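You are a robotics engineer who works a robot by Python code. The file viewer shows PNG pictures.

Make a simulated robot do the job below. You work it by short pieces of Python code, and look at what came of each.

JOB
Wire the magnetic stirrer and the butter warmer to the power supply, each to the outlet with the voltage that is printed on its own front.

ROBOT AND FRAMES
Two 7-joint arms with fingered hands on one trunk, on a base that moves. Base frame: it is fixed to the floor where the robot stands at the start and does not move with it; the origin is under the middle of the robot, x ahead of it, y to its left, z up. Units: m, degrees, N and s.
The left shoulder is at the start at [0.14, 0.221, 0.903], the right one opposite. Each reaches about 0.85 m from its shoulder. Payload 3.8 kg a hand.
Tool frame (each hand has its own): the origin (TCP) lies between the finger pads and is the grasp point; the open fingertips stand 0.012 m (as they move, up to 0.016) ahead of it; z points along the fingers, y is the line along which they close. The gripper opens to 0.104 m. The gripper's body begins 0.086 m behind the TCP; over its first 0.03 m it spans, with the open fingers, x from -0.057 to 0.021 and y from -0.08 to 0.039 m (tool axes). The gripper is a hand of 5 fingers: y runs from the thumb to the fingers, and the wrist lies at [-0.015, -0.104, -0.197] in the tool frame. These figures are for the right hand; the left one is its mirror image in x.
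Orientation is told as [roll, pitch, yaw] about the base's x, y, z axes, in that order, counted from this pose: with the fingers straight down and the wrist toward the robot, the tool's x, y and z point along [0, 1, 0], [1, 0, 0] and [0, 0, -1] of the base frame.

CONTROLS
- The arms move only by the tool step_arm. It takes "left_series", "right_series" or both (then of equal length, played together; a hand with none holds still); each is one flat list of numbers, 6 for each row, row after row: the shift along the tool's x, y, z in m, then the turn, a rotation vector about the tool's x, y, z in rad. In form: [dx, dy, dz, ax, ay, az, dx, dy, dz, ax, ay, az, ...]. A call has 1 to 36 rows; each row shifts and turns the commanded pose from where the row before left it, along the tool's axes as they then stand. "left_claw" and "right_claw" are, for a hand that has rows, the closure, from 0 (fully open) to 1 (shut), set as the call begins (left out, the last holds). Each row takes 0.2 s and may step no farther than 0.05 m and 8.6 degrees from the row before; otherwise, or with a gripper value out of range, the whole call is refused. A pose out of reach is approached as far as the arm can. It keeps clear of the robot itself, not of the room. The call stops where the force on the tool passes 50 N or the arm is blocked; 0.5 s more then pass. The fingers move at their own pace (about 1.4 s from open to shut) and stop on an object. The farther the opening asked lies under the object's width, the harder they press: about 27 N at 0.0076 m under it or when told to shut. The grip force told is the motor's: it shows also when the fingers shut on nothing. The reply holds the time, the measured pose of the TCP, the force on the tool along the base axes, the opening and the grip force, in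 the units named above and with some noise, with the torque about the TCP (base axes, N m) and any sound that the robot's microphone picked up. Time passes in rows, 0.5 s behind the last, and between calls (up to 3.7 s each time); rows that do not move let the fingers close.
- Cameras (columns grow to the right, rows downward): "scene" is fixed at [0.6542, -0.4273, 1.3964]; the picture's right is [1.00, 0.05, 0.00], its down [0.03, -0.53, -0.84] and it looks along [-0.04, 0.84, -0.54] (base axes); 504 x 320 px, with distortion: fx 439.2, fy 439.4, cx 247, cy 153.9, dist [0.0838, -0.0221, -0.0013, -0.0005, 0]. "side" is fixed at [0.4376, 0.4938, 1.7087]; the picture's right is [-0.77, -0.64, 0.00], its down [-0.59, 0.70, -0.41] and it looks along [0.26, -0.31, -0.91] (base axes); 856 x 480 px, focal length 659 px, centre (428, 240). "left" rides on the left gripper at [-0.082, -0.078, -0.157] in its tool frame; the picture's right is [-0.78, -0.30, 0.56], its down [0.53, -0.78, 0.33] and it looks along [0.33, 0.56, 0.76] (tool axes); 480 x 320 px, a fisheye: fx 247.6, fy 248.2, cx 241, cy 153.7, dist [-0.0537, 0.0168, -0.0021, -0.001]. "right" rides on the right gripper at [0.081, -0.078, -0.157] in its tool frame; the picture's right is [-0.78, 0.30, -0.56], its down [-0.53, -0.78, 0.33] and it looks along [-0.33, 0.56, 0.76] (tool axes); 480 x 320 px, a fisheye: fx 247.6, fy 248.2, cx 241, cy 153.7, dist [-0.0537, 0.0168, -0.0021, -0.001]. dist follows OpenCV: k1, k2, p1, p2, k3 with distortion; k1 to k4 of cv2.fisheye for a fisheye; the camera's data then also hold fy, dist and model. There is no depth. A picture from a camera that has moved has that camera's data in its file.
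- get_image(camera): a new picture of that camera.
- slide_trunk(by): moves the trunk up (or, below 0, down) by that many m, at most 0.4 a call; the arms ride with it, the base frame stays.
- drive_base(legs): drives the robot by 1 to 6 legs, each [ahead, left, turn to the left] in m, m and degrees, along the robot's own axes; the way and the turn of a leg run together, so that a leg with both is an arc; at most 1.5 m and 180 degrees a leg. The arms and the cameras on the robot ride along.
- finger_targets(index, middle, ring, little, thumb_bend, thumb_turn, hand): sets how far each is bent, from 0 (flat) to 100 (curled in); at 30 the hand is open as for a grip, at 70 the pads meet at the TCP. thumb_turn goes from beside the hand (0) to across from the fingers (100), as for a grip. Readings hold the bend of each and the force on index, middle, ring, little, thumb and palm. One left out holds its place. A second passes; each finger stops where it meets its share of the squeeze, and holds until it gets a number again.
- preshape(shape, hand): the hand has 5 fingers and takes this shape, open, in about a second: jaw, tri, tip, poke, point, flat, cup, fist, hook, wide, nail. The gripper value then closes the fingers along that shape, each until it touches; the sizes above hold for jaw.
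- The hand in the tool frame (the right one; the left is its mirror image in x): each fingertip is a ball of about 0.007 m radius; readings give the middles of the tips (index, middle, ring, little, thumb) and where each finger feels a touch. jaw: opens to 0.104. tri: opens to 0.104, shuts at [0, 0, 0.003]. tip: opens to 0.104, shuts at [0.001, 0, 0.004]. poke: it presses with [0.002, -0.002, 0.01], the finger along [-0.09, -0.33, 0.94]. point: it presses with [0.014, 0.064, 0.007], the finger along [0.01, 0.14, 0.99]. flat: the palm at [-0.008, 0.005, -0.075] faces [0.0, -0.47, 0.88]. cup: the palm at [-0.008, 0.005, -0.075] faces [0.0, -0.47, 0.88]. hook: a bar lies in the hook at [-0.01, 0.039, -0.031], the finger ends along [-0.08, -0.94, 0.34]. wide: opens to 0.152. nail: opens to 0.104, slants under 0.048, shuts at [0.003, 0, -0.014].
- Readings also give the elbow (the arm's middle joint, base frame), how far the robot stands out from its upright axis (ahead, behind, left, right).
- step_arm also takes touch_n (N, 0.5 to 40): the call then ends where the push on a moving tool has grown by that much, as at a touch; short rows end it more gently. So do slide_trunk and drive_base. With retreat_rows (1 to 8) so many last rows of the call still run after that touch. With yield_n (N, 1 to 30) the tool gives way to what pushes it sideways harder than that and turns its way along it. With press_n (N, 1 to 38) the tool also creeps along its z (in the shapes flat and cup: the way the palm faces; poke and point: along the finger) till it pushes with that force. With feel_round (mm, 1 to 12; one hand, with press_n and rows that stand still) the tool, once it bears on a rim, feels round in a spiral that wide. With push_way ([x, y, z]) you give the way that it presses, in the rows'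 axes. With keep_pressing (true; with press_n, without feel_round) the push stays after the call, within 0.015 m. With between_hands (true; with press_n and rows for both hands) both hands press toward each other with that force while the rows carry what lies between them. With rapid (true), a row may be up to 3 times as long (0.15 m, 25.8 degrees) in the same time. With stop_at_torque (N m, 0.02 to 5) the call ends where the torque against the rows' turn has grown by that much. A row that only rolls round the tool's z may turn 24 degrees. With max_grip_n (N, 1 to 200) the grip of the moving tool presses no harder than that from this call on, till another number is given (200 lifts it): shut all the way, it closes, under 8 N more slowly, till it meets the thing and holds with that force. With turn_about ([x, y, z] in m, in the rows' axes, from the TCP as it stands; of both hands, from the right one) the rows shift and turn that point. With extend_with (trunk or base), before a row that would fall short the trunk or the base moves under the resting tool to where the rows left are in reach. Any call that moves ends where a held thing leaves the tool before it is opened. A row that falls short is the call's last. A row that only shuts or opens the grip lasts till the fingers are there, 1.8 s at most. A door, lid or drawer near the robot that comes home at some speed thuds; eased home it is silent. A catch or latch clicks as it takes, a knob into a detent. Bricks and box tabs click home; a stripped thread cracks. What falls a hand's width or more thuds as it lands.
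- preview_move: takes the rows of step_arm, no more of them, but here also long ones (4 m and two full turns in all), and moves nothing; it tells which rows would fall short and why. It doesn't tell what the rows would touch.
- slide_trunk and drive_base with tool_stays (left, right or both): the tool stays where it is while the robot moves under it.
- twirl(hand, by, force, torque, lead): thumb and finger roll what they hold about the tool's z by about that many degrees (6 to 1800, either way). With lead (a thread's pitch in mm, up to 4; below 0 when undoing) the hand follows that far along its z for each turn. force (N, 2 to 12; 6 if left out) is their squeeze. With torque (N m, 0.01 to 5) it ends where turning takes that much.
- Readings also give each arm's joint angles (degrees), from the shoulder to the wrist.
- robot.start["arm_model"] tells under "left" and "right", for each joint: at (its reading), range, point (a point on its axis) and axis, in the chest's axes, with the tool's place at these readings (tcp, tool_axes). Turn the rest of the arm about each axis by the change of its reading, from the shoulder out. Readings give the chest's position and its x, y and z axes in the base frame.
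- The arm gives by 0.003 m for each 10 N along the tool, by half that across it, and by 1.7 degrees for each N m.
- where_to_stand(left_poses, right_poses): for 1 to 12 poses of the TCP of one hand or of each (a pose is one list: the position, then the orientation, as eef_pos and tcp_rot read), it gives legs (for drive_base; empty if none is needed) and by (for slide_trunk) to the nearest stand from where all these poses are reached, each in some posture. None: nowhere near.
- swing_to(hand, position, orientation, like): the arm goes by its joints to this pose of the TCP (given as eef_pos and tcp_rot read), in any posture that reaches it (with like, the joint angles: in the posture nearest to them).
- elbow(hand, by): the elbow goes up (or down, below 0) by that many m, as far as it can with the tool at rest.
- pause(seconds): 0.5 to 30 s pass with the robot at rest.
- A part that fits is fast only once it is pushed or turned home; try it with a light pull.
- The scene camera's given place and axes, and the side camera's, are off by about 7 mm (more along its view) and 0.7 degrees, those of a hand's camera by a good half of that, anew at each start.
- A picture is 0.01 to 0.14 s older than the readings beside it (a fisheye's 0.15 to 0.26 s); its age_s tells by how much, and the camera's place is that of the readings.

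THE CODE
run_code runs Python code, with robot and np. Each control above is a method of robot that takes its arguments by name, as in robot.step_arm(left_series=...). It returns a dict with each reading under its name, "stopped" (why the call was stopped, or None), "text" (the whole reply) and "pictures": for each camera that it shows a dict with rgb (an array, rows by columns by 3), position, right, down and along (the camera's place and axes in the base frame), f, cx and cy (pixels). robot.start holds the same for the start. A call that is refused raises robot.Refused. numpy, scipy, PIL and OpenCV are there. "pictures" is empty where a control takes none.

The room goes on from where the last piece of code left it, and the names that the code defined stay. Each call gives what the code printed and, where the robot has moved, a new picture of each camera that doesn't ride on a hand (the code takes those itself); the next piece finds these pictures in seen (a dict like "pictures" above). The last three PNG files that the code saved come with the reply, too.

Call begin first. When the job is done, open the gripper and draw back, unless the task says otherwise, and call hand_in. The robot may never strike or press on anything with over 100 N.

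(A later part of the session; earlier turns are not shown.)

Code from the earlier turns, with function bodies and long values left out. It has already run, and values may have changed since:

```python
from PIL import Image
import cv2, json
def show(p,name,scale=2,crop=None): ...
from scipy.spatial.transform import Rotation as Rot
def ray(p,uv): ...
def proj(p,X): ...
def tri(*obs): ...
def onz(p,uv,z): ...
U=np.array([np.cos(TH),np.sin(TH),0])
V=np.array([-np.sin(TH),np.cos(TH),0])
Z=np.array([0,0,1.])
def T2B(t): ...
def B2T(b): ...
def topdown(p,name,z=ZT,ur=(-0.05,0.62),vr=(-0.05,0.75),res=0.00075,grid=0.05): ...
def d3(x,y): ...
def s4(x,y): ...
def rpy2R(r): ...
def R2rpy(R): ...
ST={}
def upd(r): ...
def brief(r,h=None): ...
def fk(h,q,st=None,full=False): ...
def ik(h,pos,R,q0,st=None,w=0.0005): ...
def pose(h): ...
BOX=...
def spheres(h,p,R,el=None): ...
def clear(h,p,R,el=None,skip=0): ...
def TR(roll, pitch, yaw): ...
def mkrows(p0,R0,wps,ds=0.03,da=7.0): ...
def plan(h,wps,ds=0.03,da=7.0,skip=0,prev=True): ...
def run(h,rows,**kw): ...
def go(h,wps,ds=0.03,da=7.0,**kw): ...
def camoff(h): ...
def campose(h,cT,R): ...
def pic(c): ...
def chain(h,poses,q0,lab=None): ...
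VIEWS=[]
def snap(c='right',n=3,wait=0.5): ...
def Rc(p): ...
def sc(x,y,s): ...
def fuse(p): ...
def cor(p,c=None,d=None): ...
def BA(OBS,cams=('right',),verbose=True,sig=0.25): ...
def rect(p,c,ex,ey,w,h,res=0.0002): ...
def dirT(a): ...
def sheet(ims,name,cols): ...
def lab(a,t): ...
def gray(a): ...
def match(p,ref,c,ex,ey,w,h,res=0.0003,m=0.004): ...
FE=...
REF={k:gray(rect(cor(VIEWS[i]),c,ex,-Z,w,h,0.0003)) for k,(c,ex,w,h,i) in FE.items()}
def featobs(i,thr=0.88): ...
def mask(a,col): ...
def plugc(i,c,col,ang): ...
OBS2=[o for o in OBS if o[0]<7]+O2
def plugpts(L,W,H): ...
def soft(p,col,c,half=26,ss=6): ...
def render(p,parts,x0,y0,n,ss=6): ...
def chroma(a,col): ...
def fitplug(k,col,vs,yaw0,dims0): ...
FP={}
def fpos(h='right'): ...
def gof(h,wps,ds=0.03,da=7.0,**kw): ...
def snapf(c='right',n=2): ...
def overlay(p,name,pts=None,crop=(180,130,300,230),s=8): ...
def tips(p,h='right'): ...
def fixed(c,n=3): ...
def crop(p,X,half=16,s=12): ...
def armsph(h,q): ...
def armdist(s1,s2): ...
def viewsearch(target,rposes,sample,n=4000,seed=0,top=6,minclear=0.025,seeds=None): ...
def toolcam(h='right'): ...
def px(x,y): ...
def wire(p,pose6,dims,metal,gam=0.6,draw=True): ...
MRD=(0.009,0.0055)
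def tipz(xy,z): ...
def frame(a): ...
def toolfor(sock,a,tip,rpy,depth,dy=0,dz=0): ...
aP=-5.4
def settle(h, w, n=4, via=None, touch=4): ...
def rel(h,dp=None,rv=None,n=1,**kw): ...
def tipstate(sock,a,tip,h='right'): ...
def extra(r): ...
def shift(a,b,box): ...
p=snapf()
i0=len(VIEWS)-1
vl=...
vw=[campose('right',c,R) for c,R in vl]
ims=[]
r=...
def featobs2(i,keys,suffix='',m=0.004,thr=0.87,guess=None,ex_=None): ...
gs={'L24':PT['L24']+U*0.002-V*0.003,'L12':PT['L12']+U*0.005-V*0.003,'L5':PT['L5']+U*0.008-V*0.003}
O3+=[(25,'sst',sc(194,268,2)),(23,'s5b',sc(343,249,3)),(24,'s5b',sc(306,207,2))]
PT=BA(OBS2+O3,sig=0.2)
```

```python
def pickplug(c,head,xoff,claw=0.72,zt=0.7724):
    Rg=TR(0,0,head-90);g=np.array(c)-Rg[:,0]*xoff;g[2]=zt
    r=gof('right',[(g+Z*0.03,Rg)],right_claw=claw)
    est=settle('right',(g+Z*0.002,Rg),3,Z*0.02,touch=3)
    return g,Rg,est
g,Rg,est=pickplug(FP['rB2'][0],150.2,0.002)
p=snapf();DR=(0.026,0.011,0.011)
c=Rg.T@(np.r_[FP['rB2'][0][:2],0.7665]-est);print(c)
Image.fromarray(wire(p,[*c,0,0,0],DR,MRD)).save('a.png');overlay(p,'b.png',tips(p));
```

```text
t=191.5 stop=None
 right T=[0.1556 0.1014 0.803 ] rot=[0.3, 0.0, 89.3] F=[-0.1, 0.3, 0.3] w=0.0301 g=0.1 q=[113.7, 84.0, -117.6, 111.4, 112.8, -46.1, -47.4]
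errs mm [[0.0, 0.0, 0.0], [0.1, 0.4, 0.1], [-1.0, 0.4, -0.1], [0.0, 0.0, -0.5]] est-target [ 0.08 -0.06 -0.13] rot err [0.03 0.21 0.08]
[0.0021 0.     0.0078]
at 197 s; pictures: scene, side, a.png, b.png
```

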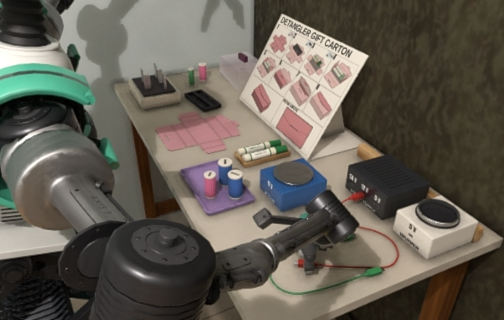

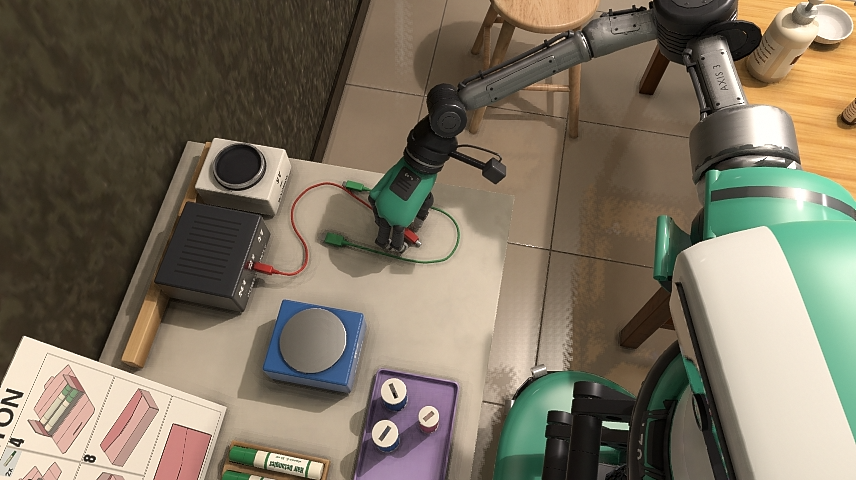

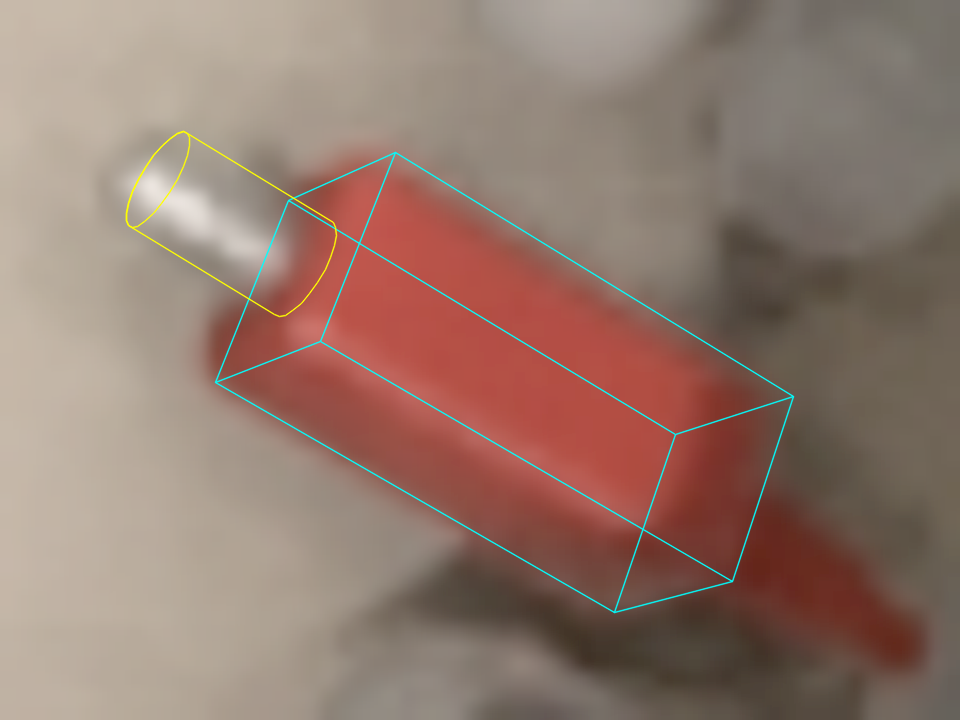

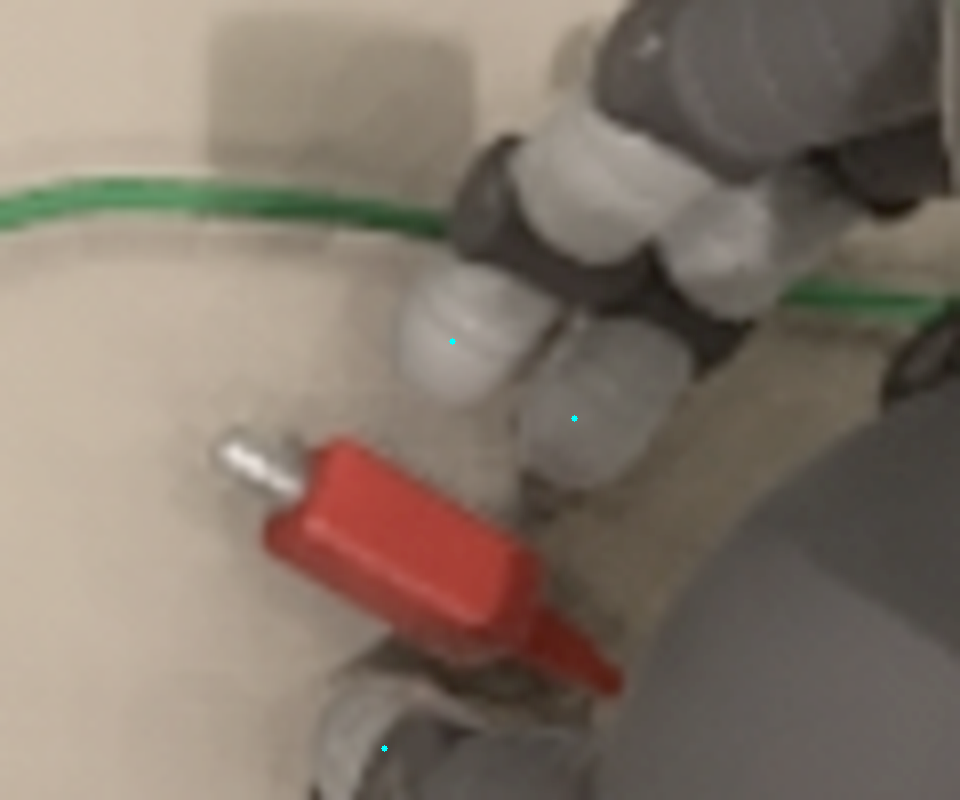

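```python
r=run('right',[[0.0013,0,0.001,0,0,0],[0,0,0.001,0,0,0]])
pre=snapf()
r=run('right',[[0]*6]*7,right_claw=1.0,max_grip_n=6)
print(r['right_finger forces'],r.get('right_touch'))
r=run('right',[[0]*6]*4,right_claw=1.0,max_grip_n=22)
print(r['right_finger forces'],r.get('right_touch'),r['right_fingertips'])
G1=snapf();print(B2T(pre['tcpf']),B2T(G1['tcpf']),ST['right_mean force'])
r=rel('right',Z*0.03,n=6)
p=snapf();print(ST['right_finger forces'],ST.get('right_touch'))
m=[0.002,0,0.0056,0,0,0]
sheet([wire(a,m,DR,MRD) for a in(pre,G1,p)],'a.png',2)
```

```text
t=197.4 stop=None
 right T=[0.1567 0.1016 0.7726] rot=[0.1, -0.1, 89.3] F=[-0.2, -0.4, 0.8] w=0.0301 g=0.0 q=[109.8, 82.0, -118.7, 109.4, 113.5, -41.7, -50.1]
t=200.6 stop=None
 right T=[0.1566 0.1018 0.7725] rot=[0.2, -0.1, 89.3] F=[0.7, 0.3, 0.4] w=0.0085 g=5.9 q=[109.8, 82.0, -118.7, 109.5, 113.5, -41.6, -50.1]
[2.5, 2.5, 0.0, 0.1, 4.9, 0.0] [[0.0087, 0.0038, 0.0042], [-0.0091, 0.0039, 0.0041], None, None, [0.0001, -0.0081, 0.0036]]
t=201.5 stop=None
 right T=[0.1566 0.1017 0.7724] rot=[0.2, -0.1, 89.3] F=[0.3, -0.3, 0.0] w=0.0055 g=22.3 q=[109.8, 82.0, -118.7, 109.5, 113.5, -41.6, -50.1]
[9.8, 10.6, 0.0, 0.0, 20.3, 0.0] [[0.0096, 0.0051, 0.0042], [-0.0074, 0.0055, 0.0036], None, None, [0.0009, -0.0073, 0.0027]] [[0.009, 0.0077, 0.0047], [-0.0068, 0.0088, 0.0039], [-0.0247, -0.0043, -0.0643], [-0.0369, -0.0063, -0.0712], [-0.0006, -0.0118, 0.0018]]
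[0.1563 0.1017 0.7725] [0.1564 0.1016 0.7726] [0.07, -0.03, 0.13]
[10.4, 9.8, 0.0, 0.0, 20.3, 0.0] [[0.0093, 0.0044, 0.0045], [-0.0093, 0.0043, 0.004], None, None, [-0.0007, -0.008, 0.0034]]
at 204 s; pictures: scene, side, a.png
```

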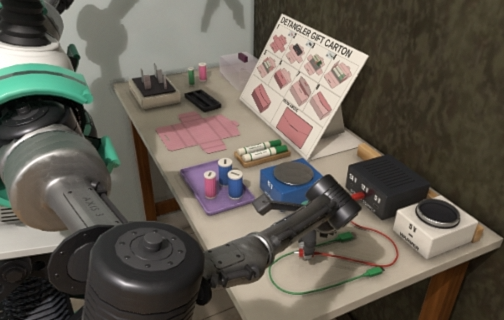

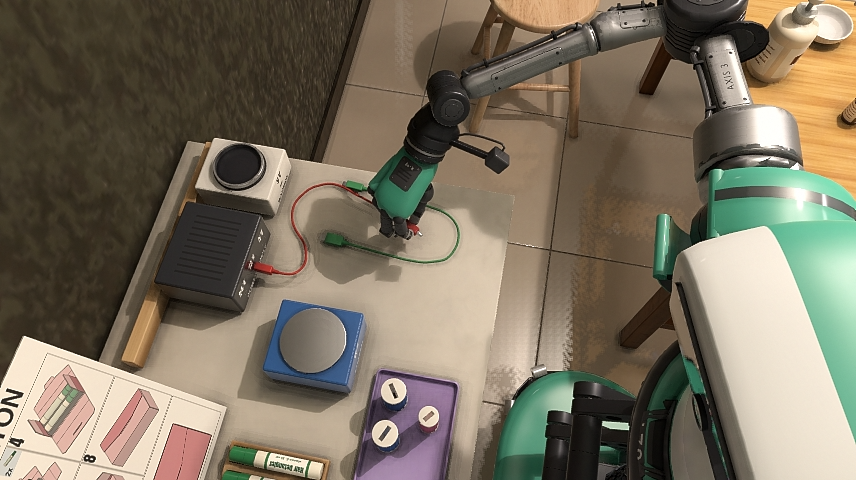

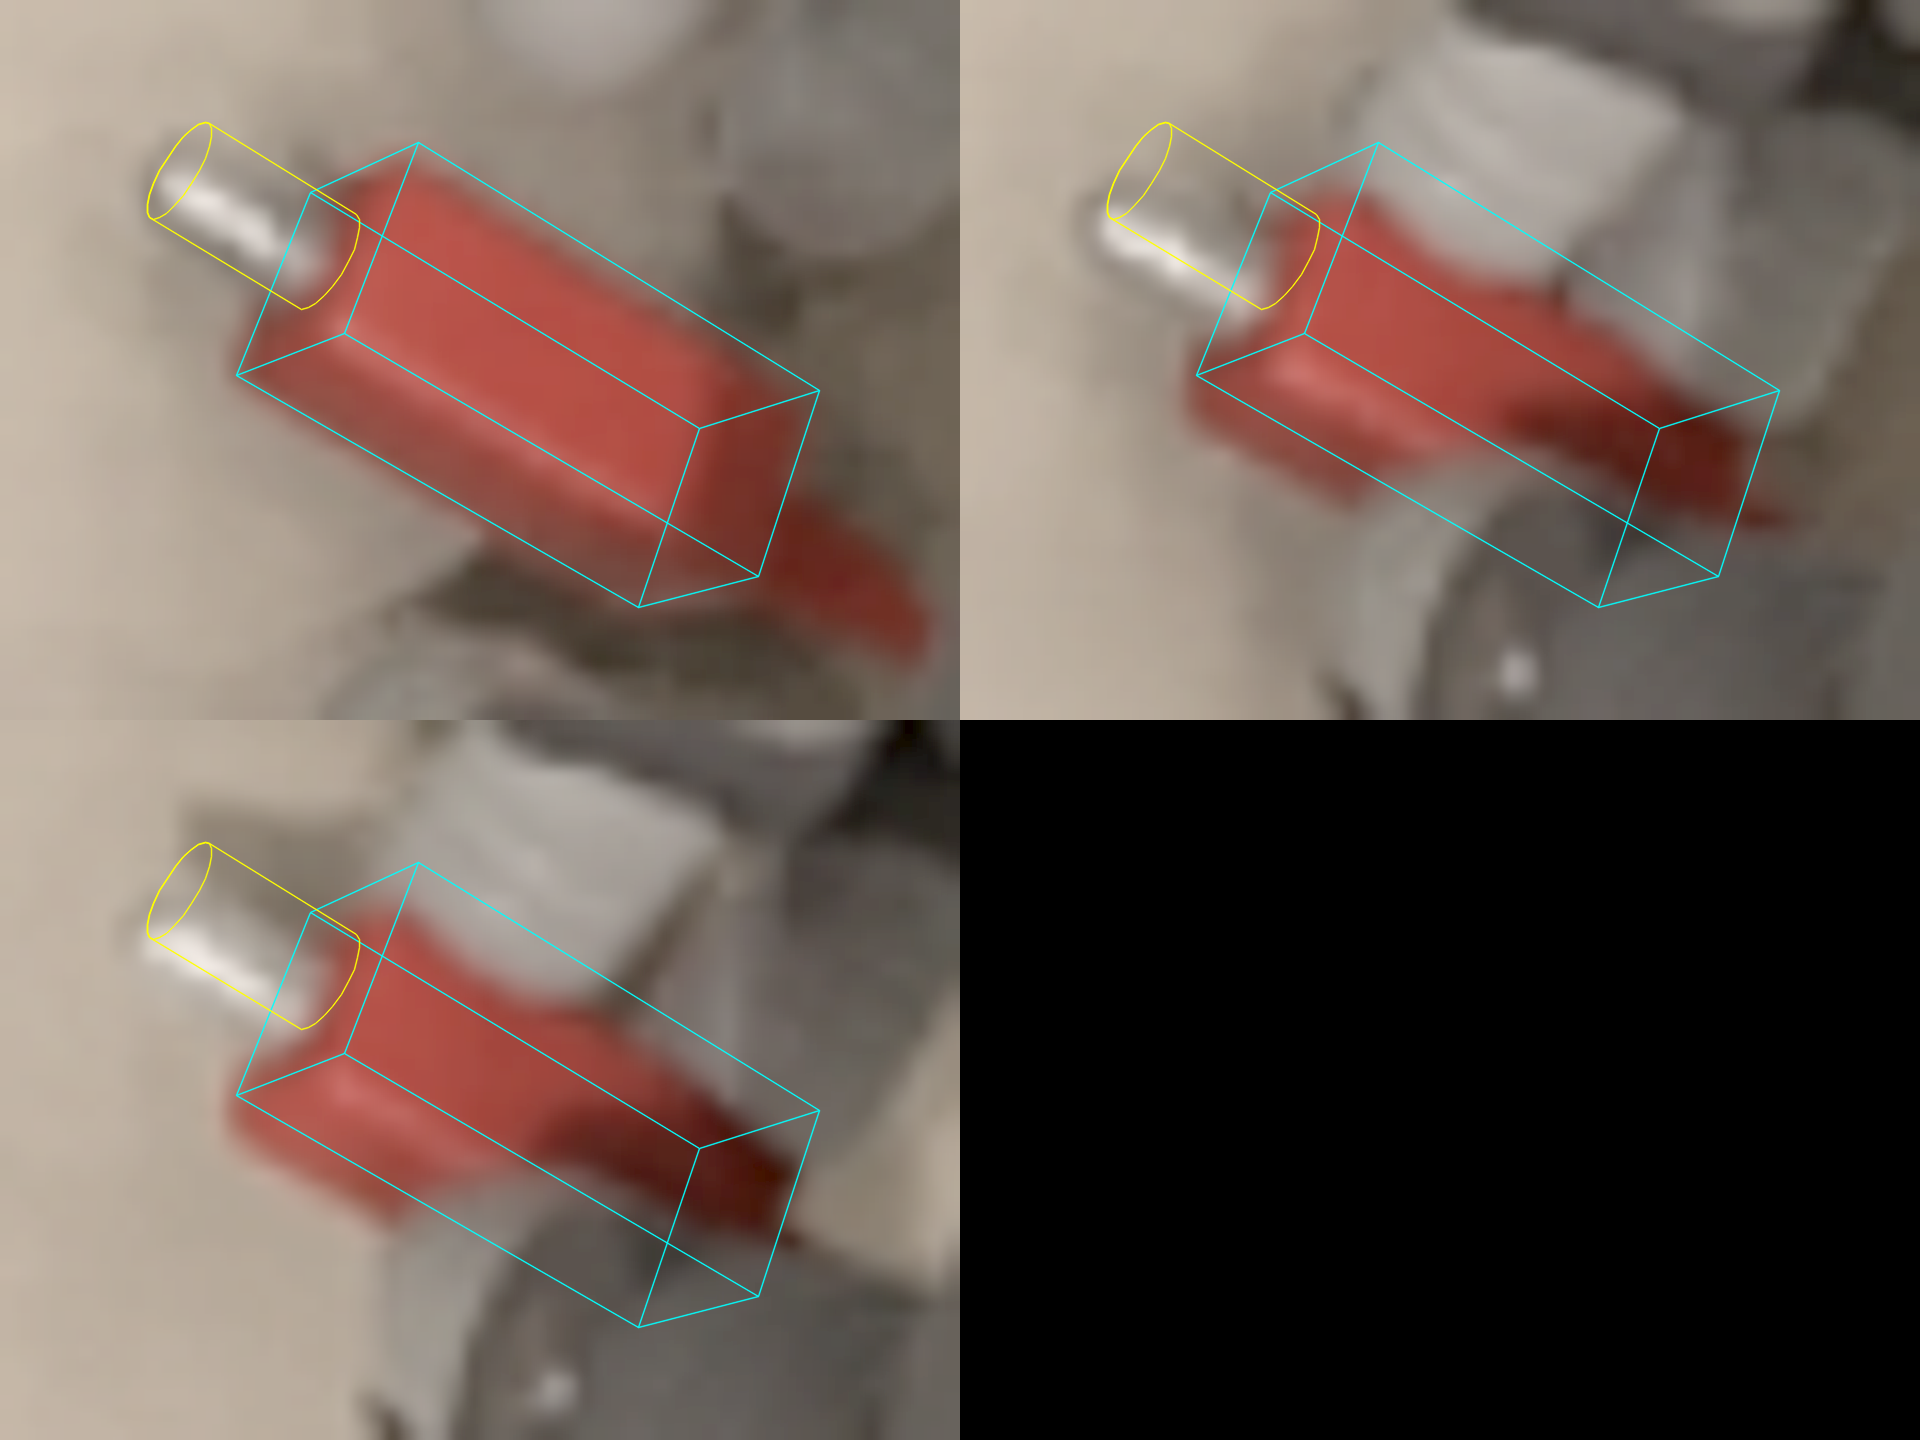

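```python
tipB=np.array([0.0245,-0.002,0.0056])
wS=toolfor(PT['sst'],0,tipB,[0,0,0],-0.012);wS1=toolfor(PT['sst'],0,tipB,[0,0,0],0.015)
path=[(T2B([0.13,0.13,0.92]),TR(0,0,45)),(T2B([0.11,0.19,0.93]),TR(0,0,0)),(T2B([0.13,0.25,0.90]),TR(0,0,-55)),(wS[0]+Z*0.06,wS[1])]
chain('right',path+[wS,wS1],ST['right_joint angles'])
rows=plan('right',path+[wS,wS1],skip=9)
def leftR(pitch,yaw=0,roll=0):
    h=-V*np.cos(np.radians(pitch))-Z*np.sin(np.radians(pitch));n=U
    y=0.6*h+0.8*n;z=0.8*h-0.6*n;R=np.array([np.cross(y,z),y,z]).T
    return Rot.from_rotvec(Z*np.radians(yaw)).as_matrix()@Rot.from_rotvec(h*np.radians(roll)).as_matrix()@R
qr=ik('right',*wS1,[110,15,-110,95,80,-105,160])[0];RS=armsph('right',qr)
for pit,yaw in[(30,0),(30,10),(40,10),(40,20)]:
    RL=leftR(pit,yaw);pL=T2B([0.312,0.312,0.803])-RL@np.array([-0.0026,0.0036,0.0038])
    for q0 in(ST['left_joint angles'],[60,10,0,60,60,-60,0],[60,10,0,60,-100,60,150],[60,10,0,60,100,-60,-100]):
        q,e,ea=ik('left',pL,RL,q0);S=armsph('left',q)
        print(pit,yaw,q.round(),round(e,4),round(ea,1),clear('left',pL,RL,fk('left',q,full=True)[2][3],1),round(armdist(S,RS),3))
print([B2T(c) for c,r in spheres('left',pL,RL)])
```

```text
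0 [ 122.   92. -105.  128.   99.  -58.  -11.] 0.0 0.0 el [-0.2166 -0.1199  1.0896] (np.float64(0.1631), 'stir', 3)
1 [ 123.   77. -102.  142.   69.  -77.   67.] 0.009 2.8 el [-0.1466 -0.1062  1.1186] (np.float64(0.1513), 'stir', 3)
2 [ 118.   39. -104.  128.   74. -108.  139.] 0.0 0.0 el [0.002  0.007  1.1514] (np.float64(0.1054), 'stir', 3)
3 [ 110.   20. -105.  102.   89. -113.  169.] 0.0 0.0 el [0.0498 0.0991 1.1252] (np.float64(0.053), 'spools', 3)
4 [ 102.   19. -106.   99.   81. -111.  170.] 0.0 0.0 el [0.0527 0.1028 1.0821] (np.float64(0.0026), 'spools', 4)
5 [ 102.   17. -106.   93.   80. -110.  165.] 0.0 0.0 el [0.0546 0.111  1.0831] (np.float64(-0.0044), 'stir', 3)
rows 29 clear (np.float64(0.1496), 'spools', 9) ikerr 0.0146 q [ 102.   17. -106.   93.   80. -110.  165.]
right hand would fall short: row 7, 8 (row 7: joint 4 at its end (1 is at the shoulder); short by 0.013 m and 9.0 degrees; another posture of the arm reaches the last pose; with extend_with the robot looks for a place from which the rows are in reach)
right fingertips at the last pose, as now bent (base frame): [[0.675, 0.364, 0.79], [0.659, 0.355, 0.79], [0.639, 0.359, 0.859], [0.627, 0.355, 0.865], [0.657, 0.378, 0.792]]
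30 0 [ 73.   5. -52.  33. 107. -68.   4.] 0.0 0.0 (np.float64(-0.0364), 'sign1', 1) 0.029
30 0 [ 67.  -5. -12.  33.  66. -78.   3.] 0.0 0.0 (np.float64(-0.0364), 'sign1', 1) 0.029
30 0 [ 83.  -7. -73.   4. -47.  73. 170.] 0.0044 1.4 (np.float64(-0.0364), 'sign1', 1) 0.02
30 0 [ 68.  -2. -23.  33.  77. -75.   4.] 0.0 0.0 (np.float64(-0.0364), 'sign1', 1) 0.029
30 10 [ 67.  16. -57.  55. 105. -53.  20.] 0.0 0.0 (np.float64(-0.0207), 'sign1', 2) 0.013
30 10 [ 54.  -3. -12.  55.  62. -74.  18.] 0.0 0.0 (np.float64(-0.0207), 'sign1', 2) 0.013
30 10 [  84.   -7. -145.    4.   28.   69.  170.] 0.02 6.3 (np.float64(-0.0207), 'sign1', 2) 0.031
30 10 [ 55.   0. -19.  55.  68. -71.  19.] 0.0 0.0 (np.float64(-0.0207), 'sign1', 2) 0.013
40 10 [ 73.  16. -63.  56.  98. -56.  31.] 0.0 0.0 (np.float64(-0.0186), 'sign1', 2) 0.007
40 10 [ 57.  -3. -17.  56.  55. -77.  26.] 0.0 0.0 (np.float64(-0.0186), 'sign1', 2) 0.007
40 10 [  82.  -10.   38.    4. -162.   72.  170.] 0.0233 11.0 (np.float64(-0.0186), 'sign1', 2) 0.032
40 10 [ 57.  -2. -19.  56.  57. -76.  26.] 0.0 0.0 (np.float64(-0.0186), 'sign1', 2) 0.007
40 20 [ 71.  22. -67.  69.  89. -46.  50.] 0.0 0.0 (np.float64(-0.0086), 'sign1', 2) -0.007
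40 20 [ 49.  -3. -16.  69.  47. -74.  37.] 0.0 0.0 (np.float64(-0.0086), 'sign1', 2) -0.007
40 20 [  81.  -10.   43.    4. -162.   67.  170.] 0.0389 16.3 (np.float64(-0.0086), 'sign1', 2) 0.039
40 20 [ 49.  -3. -17.  69.  47. -74.  37.] 0.0 0.0 (np.float64(-0.0086), 'sign1', 2) -0.007
[array([0.3113, 0.321 , 0.8069]), array([0.3077, 0.4245, 0.87  ]), array([0.3208, 0.3885, 0.8379]), array([0.3331, 0.3594, 0.8114]), array([0.2981, 0.3612, 0.8424]), array([0.3098, 0.4111, 0.992 ]), array([0.304 , 0.4345, 0.9507]), array([0.294 , 0.4615, 0.903 ]), array([0.2815, 0.4965, 0.9343])]
at 204 s; pictures: scene, side
```

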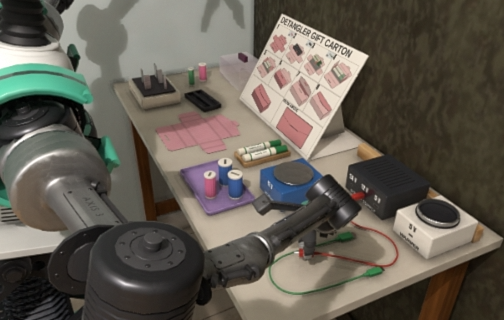

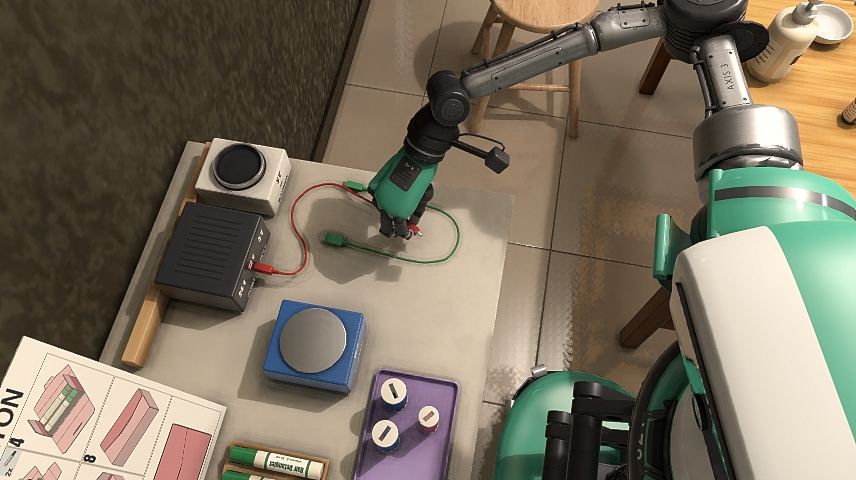

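```python
for k in('sign1','sign2','sign3'): BOX.pop(k,None)
BOX['ps']=([0.37,0.138,0.757],[0.492,0.273,0.828])
def clear(h,p,R,el=None,skip=0,ignore=()):
    best=(9,None,None)
    for i,(c,r) in enumerate(spheres(h,p,R,el)):
        if i<skip: continue
        t=B2T(c)
        for k,(a,b) in BOX.items():
            if k in ignore: continue
            d=np.linalg.norm(np.maximum(np.maximum(np.array(a)-t,t-np.array(b)),0))-r
            if d<best[0]: best=(round(float(d),4),k,i)
        q=t-np.array([0.354,0.410,0.762]);l=np.array([q@[0.522,0,0.853],q[1],q@[0.853,0,-0.522]])
        d=np.linalg.norm(np.maximum(np.maximum(-l,l-[0.295,0.36,0.1]),0))-r
        if d<best[0]: best=(round(float(d),4),'sign',i)
    return best
for roll in(0,-15,15,25):
    w=toolfor(PT['sst'],0,tipB,[roll,0,0],0.0);q,e,ea=ik('right',*w,[110,15,-110,95,80,-105,160]);RS=armsph('right',q)
    print('roll',roll,q.round(),e,B2T(w[0]+w[1]@[-0.015,-0.104,-0.197]),B2T(w[0]+w[1]@camoff('right')))
    if roll>0:
      for pit,yaw,ro in[(30,10,0),(35,5,0),(35,10,0),(40,10,0),(30,15,0),(35,10,15),(35,10,-15)]:
        RL=leftR(pit,yaw,ro);pL=T2B([0.312,0.312,0.803])-RL@np.array([-0.0026,0.0036,0.0038])
        q,e,ea=ik('left',pL,RL,[67,16,-57,55,105,-53,20]);S=armsph('left',q)
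        print('  ',pit,yaw,ro,q.round(),round(e,4),round(ea,1),clear('left',pL,RL,fk('left',q,full=True)[2][3],1),clear('left',pL,RL,None,1,('stir',)),round(armdist(S,RS),3))
```

```text
roll 0 [ 106.   17. -111.   97.   85. -107.  168.] 5.3531377136366265e-08 [0.147  0.4082 0.9915] [0.243  0.3822 0.9515]
roll -15 [ 106.   29. -107.  105.   84.  -96.  165.] 1.1787309583118217e-07 [0.147  0.3523 1.011 ] [0.243  0.3375 0.9657]
roll 15 [ 108.    3. -119.   87.   89. -113.  169.] 1.127930064673576e-07 [0.147  0.4572 0.9582] [0.243  0.4217 0.9263]
   30 10 0 [ 67.  16. -57.  55. 105. -53.  20.] 0.0 0.0 (-0.0113, 'stir', 4) (0.0145, 'sign', 2) 0.011
   35 5 0 [ 72.  12. -59.  47. 104. -60.  18.] 0.0 0.0 (-0.0065, 'stir', 4) (0.0138, 'sign', 2) 0.012
   35 10 0 [ 70.  16. -60.  56. 101. -54.  26.] 0.0 0.0 (-0.0078, 'stir', 4) (0.018, 'sign', 2) 0.0
   40 10 0 [ 73.  16. -63.  56.  98. -56.  31.] 0.0 0.0 (-0.0035, 'stir', 4) (0.0214, 'table', 3) -0.008
   30 15 0 [ 65.  19. -58.  62. 102. -47.  28.] 0.0 0.0 (-0.0117, 'stir', 4) (0.0148, 'table', 3) 0.001
   35 10 15 [ 71.  15. -60.  55. 101. -55.  11.] 0.0 0.0 (-0.007, 'stir', 4) (0.0203, 'sign', 2) -0.001
   35 10 -15 [ 69.  18. -61.  58. 102. -53.  41.] 0.0 0.0 (-0.0085, 'stir', 4) (0.0109, 'table', 3) 0.001
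roll 25 [ 112.   -8. -130.   79.   98. -113.  168.] 2.582744150535011e-07 [0.147  0.4843 0.9295] [0.243  0.4438 0.9042]
   30 10 0 [ 67.  16. -57.  55. 105. -53.  20.] 0.0 0.0 (-0.0113, 'stir', 4) (0.0145, 'sign', 2) -0.012
   35 5 0 [ 72.  12. -59.  47. 104. -60.  18.] 0.0 0.0 (-0.0065, 'stir', 4) (0.0138, 'sign', 2) -0.01
   35 10 0 [ 70.  16. -60.  56. 101. -54.  26.] 0.0 0.0 (-0.0078, 'stir', 4) (0.018, 'sign', 2) -0.018
   40 10 0 [ 73.  16. -63.  56.  98. -56.  31.] 0.0 0.0 (-0.0035, 'stir', 4) (0.0214, 'table', 3) -0.02
   30 15 0 [ 65.  19. -58.  62. 102. -47.  28.] 0.0 0.0 (-0.0117, 'stir', 4) (0.0148, 'table', 3) -0.025
   35 10 15 [ 71.  15. -60.  55. 101. -55.  11.] 0.0 0.0 (-0.007, 'stir', 4) (0.0203, 'sign', 2) -0.017
   35 10 -15 [ 69.  18. -61.  58. 102. -53.  41.] 0.0 0.0 (-0.0085, 'stir', 4) (0.0109, 'table', 3) -0.02
at 204 s; pictures: none, as the robot has not moved
```

```python
wS=toolfor(PT['sst'],0,tipB,[-15,0,0],-0.012)
path=[(T2B([0.15,0.13,0.93]),TR(0,0,55)),(T2B([0.17,0.19,0.96]),TR(0,0,0)),(T2B([0.15,0.25,0.93]),TR(0,0,-55)),(wS[0]+Z*0.07,wS[1])]
rows=plan('right',path+[wS],skip=0)
ims=[]
for w in path:
    r=go('right',[w],ds=0.015,da=5)
    a=pic('scene');b=pic('side');ims.append(np.vstack([cv2.resize(a['rgb'][110:310,220:480],(520,400),interpolation=cv2.INTER_CUBIC),cv2.resize(b['rgb'][150:400,200:525],(520,400),interpolation=cv2.INTER_CUBIC)]))
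    if r['stopped'] or np.linalg.norm(r['right_wrist_force'])>3: break
sheet(ims,'a.png',4)
```

```text
rows 30 clear (0.0107, 'spools', 4) ikerr 0.0 q [ 105.   29. -107.  107.   83.  -96.  167.]
every row is in reach
right fingertips at the last pose, as now bent (base frame): [[0.651, 0.351, 0.787], [0.636, 0.342, 0.787], [0.624, 0.33, 0.857], [0.613, 0.325, 0.864], [0.634, 0.364, 0.795]]
t=206.3 stop=None
 right T=[0.151  0.1295 0.9314] rot=[-0.1, -0.2, 84.2] F=[1.4, -0.2, -0.4] w=0.0056 g=22.0 q=[120.5, 86.1, -102.6, 119.7, 109.1, -60.4, -25.7]
t=209.5 stop=None
 right T=[0.1705 0.1918 0.9589] rot=[-0.5, 0.3, 28.6] F=[0.5, 0.7, -0.5] w=0.0054 g=21.9 q=[122.3, 70.6, -99.1, 132.3, 69.1, -76.2, 64.2]
t=212.2 stop=None
 right T=[0.1488 0.2498 0.9304] rot=[0.3, 0.0, -25.9] F=[1.1, -0.1, -0.2] w=0.0046 g=22.3 q=[127.2, 38.1, -108.2, 123.6, 79.5, -104.0, 134.4]
t=214.5 stop=None
 right T=[0.1501 0.3029 0.8654] rot=[-0.2, 15.1, -60.9] F=[0.0, 0.3, 0.3] w=0.0042 g=15.5 q=[118.2, 29.8, -108.0, 109.4, 94.8, -97.6, 165.4]
at 215 s; pictures: scene, side
```

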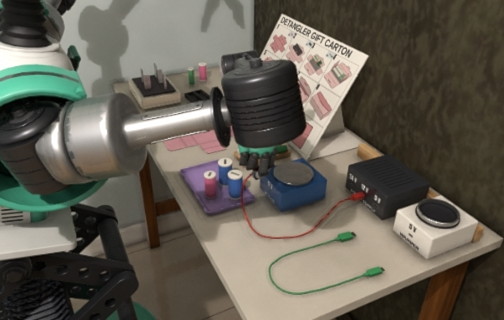

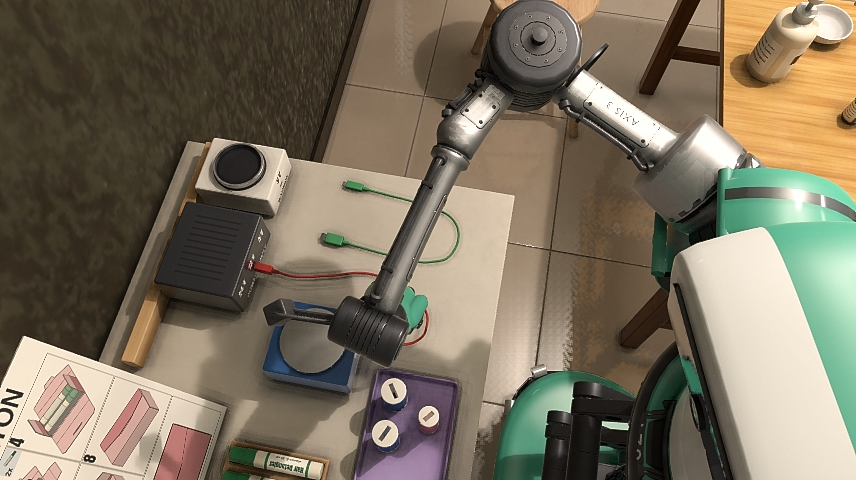

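```python
p=snapf();print(ST['right_finger forces'],ST.get('right_touch'),ST['right_grasp_force'],ST['right_fingertips'])
sheet([wire(p,[0.002,-0.0018,0.0056,0,0,0],DR,MRD),wire(p,0,0,0,draw=False)],'a.png',2)
r=robot.preshape(shape='poke',hand='left');upd(r);print(r['left_fingertips'],r['left_joint angles'],B2T(r['left_eef_pos']))
RL=leftR(40,6,0);pL=T2B([0.320,0.310,0.804])-RL@np.array([-0.0026,0.0036,0.0038])
hL=RL@np.array([0,0.6,0.8])
pLa=pL+V*0.13+Z*0.16-U*0.04;pLb=pL+V*0.02+Z*0.05
chain('left',[(pLa,RL),(pLb,RL),(pL,RL)],[72,12,-59,47,104,-60,18])
RS=armsph('right',ST['right_joint angles'])
for pp in(pLa,pLb,pL): print(armdist(armsph('left',ik('left',pp,RL,[72,12,-59,47,104,-60,18])[0]),RS))
rows=plan('left',[(pLa,RL),(pLb,RL),(pL,RL)])
```

```text
[8.8, 14.7, 0.0, 0.0, 14.2, 0.0] [[0.008, 0.0041, 0.0037], [-0.0057, 0.0071, 0.0056], None, None, [0.0033, -0.0069, 0.003]] 15.5 [[0.0092, 0.0082, 0.0047], [-0.0087, 0.0078, 0.0043], [-0.0247, -0.0043, -0.0643], [-0.0364, -0.0054, -0.0704], [0.0023, -0.0118, 0.003]]
[[-0.0027, -0.0029, 0.0024], [0.0088, -0.0029, -0.0422], [0.0254, -0.0082, -0.049], [0.0374, -0.0086, -0.0546], [-0.0153, 0.0014, -0.0371]] [123.4, 70.6, -57.4, 95.4, 86.4, -108.1, 22.8] [0.1655 0.7694 1.2108]
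0 [ 80.  37. -54.  77. 106. -74.  38.] 0.0 0.0 el [0.0102 0.7706 1.0136] (0.1127, 'sign', 3)
1 [ 78.  16. -61.  54. 101. -64.  28.] 0.0 0.0 el [0.0419 0.6672 0.985 ] (0.0281, 'stir', 3)
2 [ 75.  10. -61.  45. 100. -61.  23.] 0.0 0.0 el [0.0399 0.6389 0.9706] (0.0016, 'stir', 4)
0.10013283531815934
0.07087726720217893
0.07249880508013978
rows 23 clear (0.0016, 'stir', 4) ikerr 0.0 q [ 79.  12. -70.  45. 109. -58.  22.]
every row is in reach
left fingertips at the last pose, as now bent (base frame): [[0.778, 0.442, 0.808], [0.78, 0.485, 0.821], [0.771, 0.499, 0.814], [0.766, 0.511, 0.808], [0.793, 0.469, 0.835]]
at 217 s; pictures: scene, side, a.png
```

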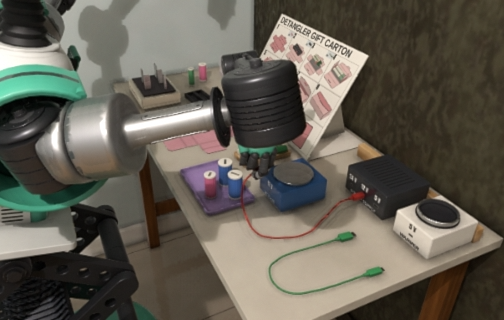

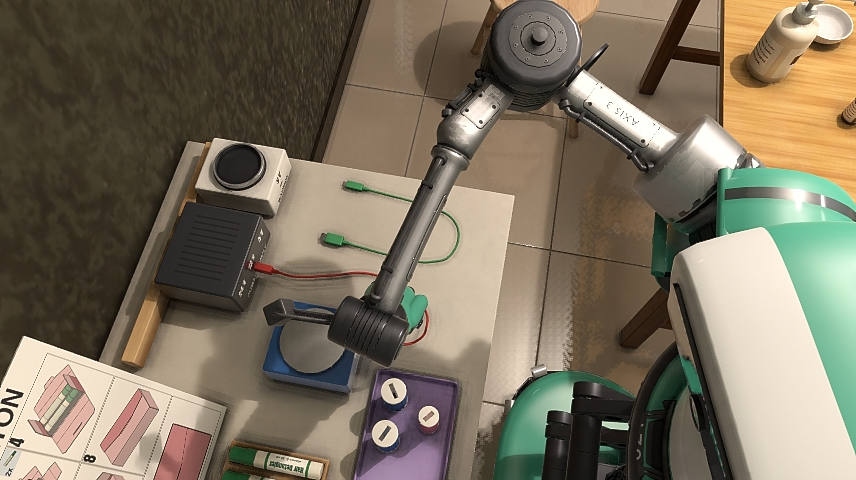

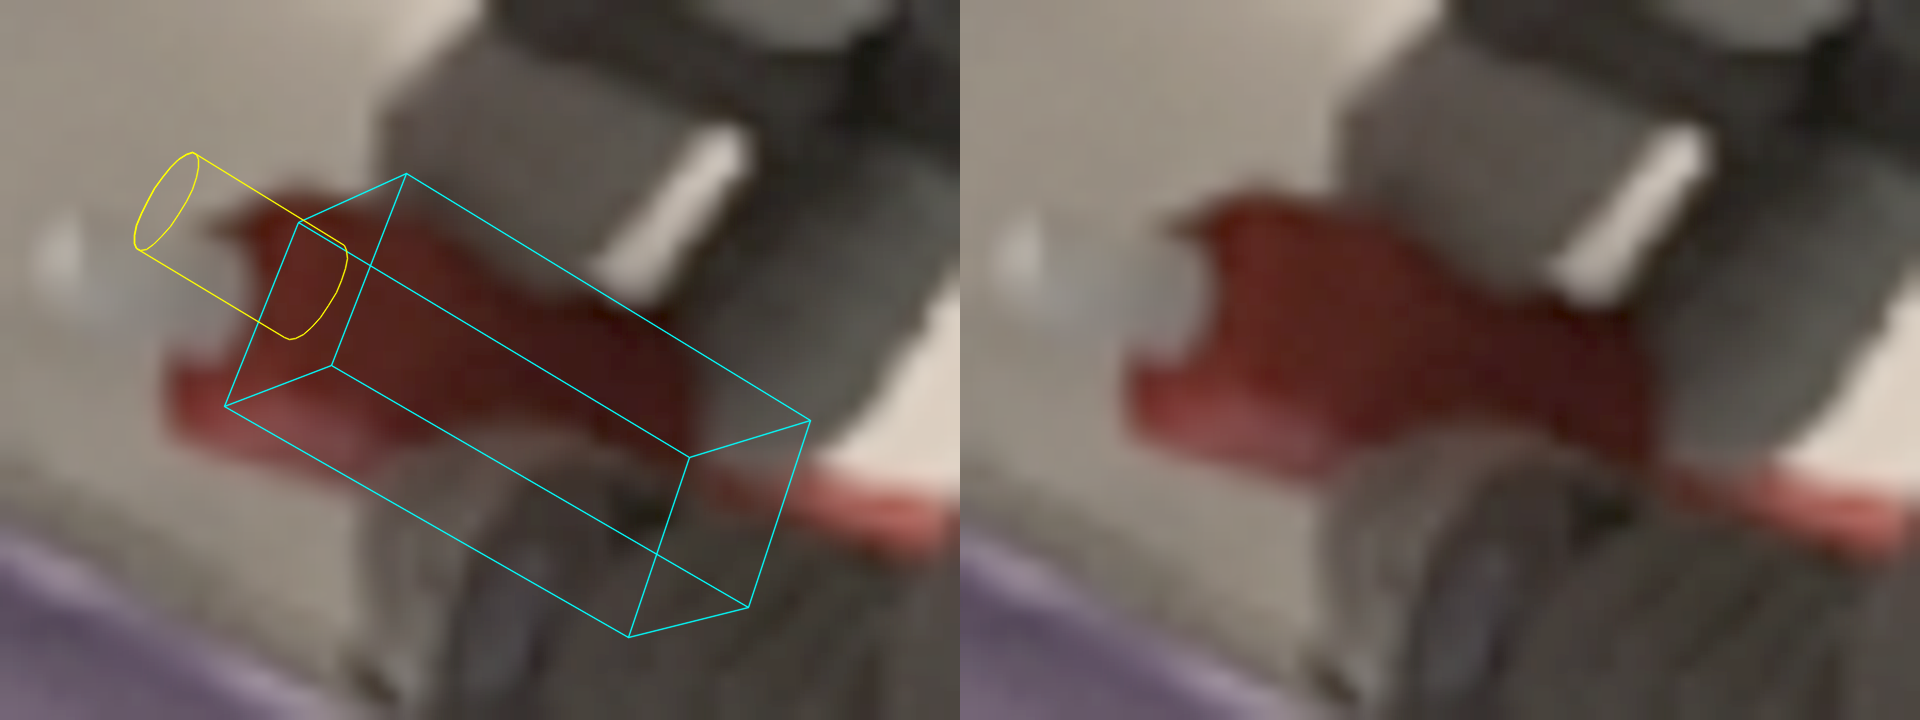

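```python
Rd=TR(0,0,-82)
pd=T2B([0.135,0.258,0.7735])
rows=plan('right',[(pd+Z*0.06,Rd),(pd+Z*0.012,Rd)],prev=True)
r=gof('right',[(pd+Z*0.06,Rd),(pd+Z*0.012,Rd)],ds=0.008,da=3,touch_n=4)
r=rel('right',-Z*0.015,n=15,touch_n=2);extra(r);brief(r,'right')
p=snapf();print(ST['right_finger forces'],ST.get('right_touch'),ST['right_mean force'])
sheet([wire(p,[0.002,-0.0018,0.0056,0,0,0],DR,MRD)],'a.png',1);show(p,'b.png',2)
```

```text
rows 5 clear (0.0235, 'table', 0) ikerr 0.0 q [ 114.   24. -120.  111.   82.  -99.  166.]
every row is in reach
right fingertips at the last pose, as now bent (base frame): [[0.66, 0.304, 0.779], [0.645, 0.294, 0.779], [0.625, 0.294, 0.849], [0.615, 0.287, 0.855], [0.642, 0.316, 0.781]]
t=221.9 stop=None
 right T=[0.1354 0.2582 0.7836] rot=[-0.1, 0.3, -53.4] F=[0.0, 0.1, -0.3] w=0.0037 g=15.6 q=[113.4, 24.1, -120.4, 110.7, 82.4, -98.1, 166.6]
stopped in row 12 (right hand): the force on the tool changed by as much as was asked; the commanded pose now lies on the row's line, as far along as the tool got | right joints allow a turn about the tool's z of: [10.0, -120.0] / stopped in row 12 (right hand): the force on the tool changed by as much as was asked; the commanded pose now lies on the row's line, as far along as the tool got
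t=224.8 stop=stopped in row 12 (right hand): the force on the tool changed by as much as was asked; the commanded pose now lies on the row's line, as far along as the tool got
 right T=[0.1353 0.2587 0.7738] rot=[-0.1, 0.3, -53.4] F=[1.1, -0.2, 0.3] w=0.003 g=18.1 q=[112.2, 23.8, -120.8, 110.1, 81.5, -97.6, 167.0]
[8.3, 12.3, 0.0, 0.1, 15.5, 0.1] [[0.0097, 0.0044, 0.0039], [-0.0067, 0.005, 0.0056], None, None, [0.0031, -0.0072, 0.0033]] [0.16, -0.55, 0.79]
at 225 s; pictures: scene, side, a.png, b.png
```

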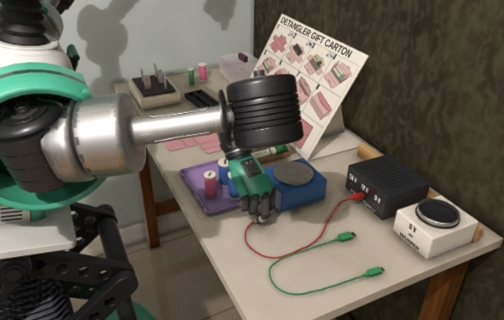

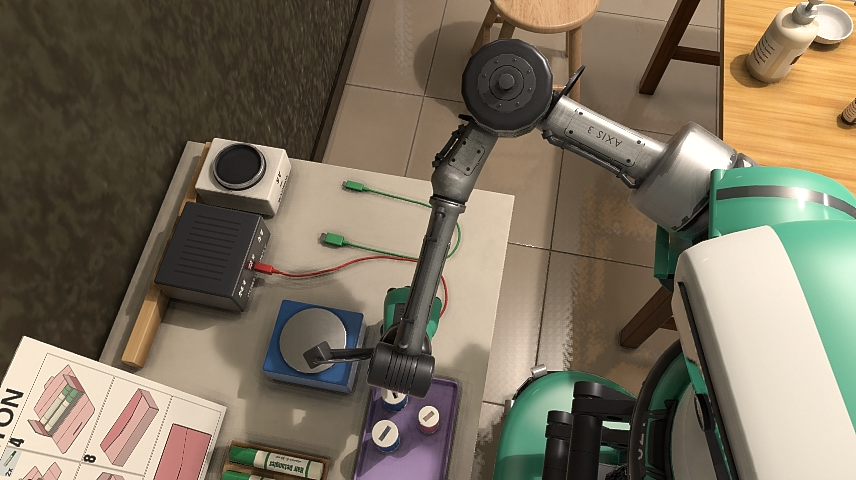

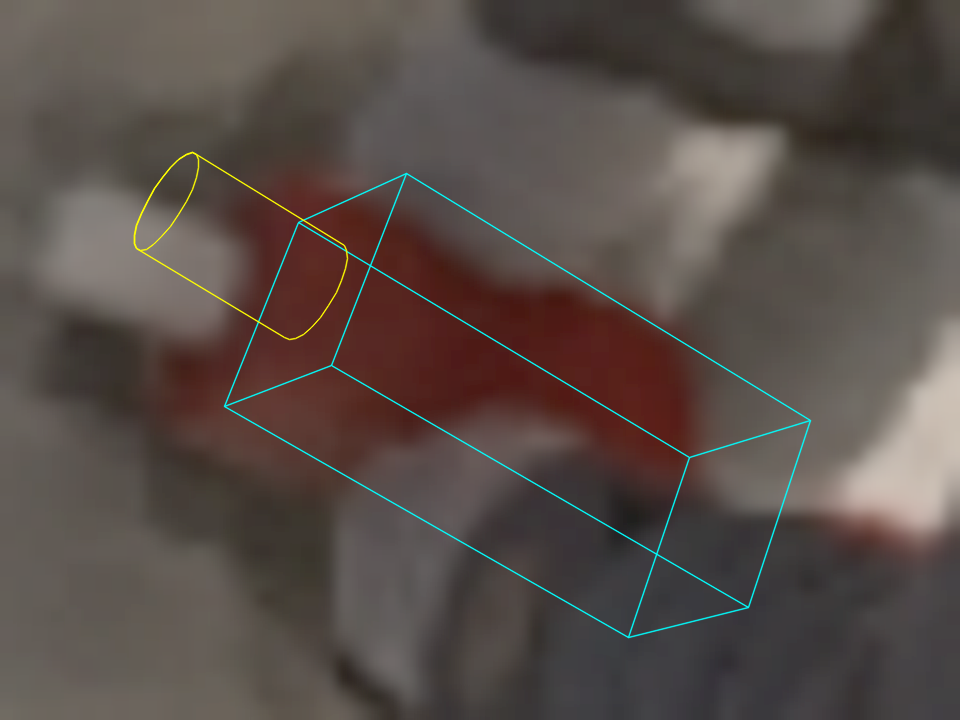

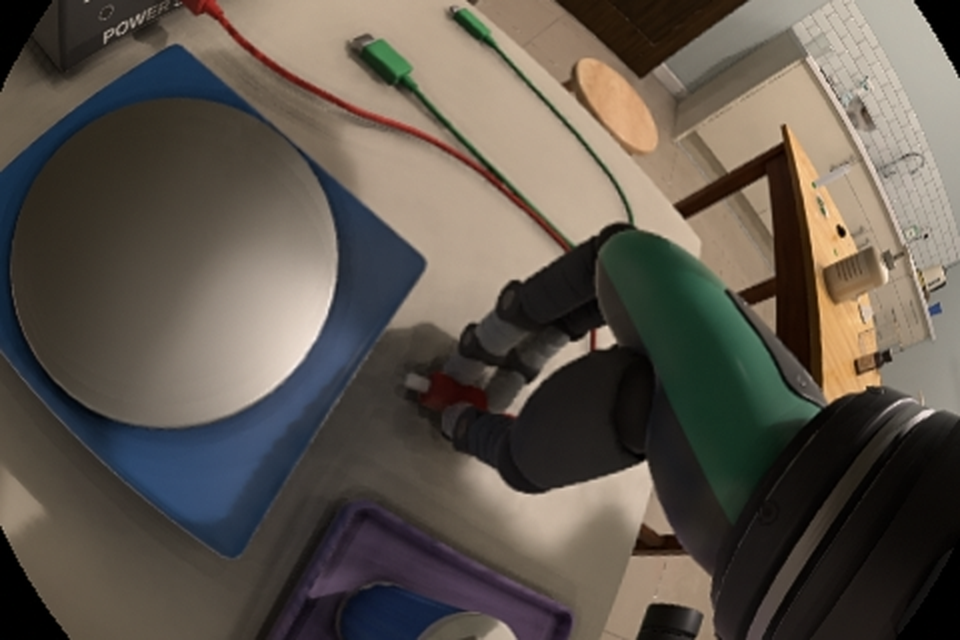

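```python
r=run('right',[[0]*6]*3,right_claw=1.0,max_grip_n=4)
r=run('right',[[0]*6]*5,right_claw=0.72)
r=rel('right',Z*0.001,n=1)
p=snapf();print(ST['right_finger forces'],ST.get('right_touch'),ST['right_mean force'],B2T(p['tcpf']))
CROP=(190,170,260,222);SS=14
sheet([wire(p,[0.006,-0.002,0.008,0,0,-10],DR,MRD)],'a.png',1);show(p,'b.png',2)
```

```text
t=226.5 stop=None
 right T=[0.1354 0.2587 0.7739] rot=[0.0, 0.3, -53.4] F=[0.8, 0.0, -0.7] w=0.0024 g=2.6 q=[112.2, 23.8, -120.8, 110.1, 81.5, -97.6, 167.0]
t=228.3 stop=None
 right T=[0.1351 0.2588 0.7736] rot=[-0.1, 0.3, -53.4] F=[0.0, -1.0, 0.1] w=0.0277 g=0.1 q=[112.2, 23.8, -120.8, 110.1, 81.4, -97.6, 167.0]
[0.0, 0.0, 0.1, 0.0, 0.0, 0.1] [[0.0072, 0.0038, 0.0045], [-0.0066, 0.0053, 0.0056], None, None, [0.0033, -0.0093, 0.0044]] [0.19, 0.18, 0.15] [0.1348 0.2587 0.7754]
at 229 s; pictures: scene, side, a.png, b.png
```

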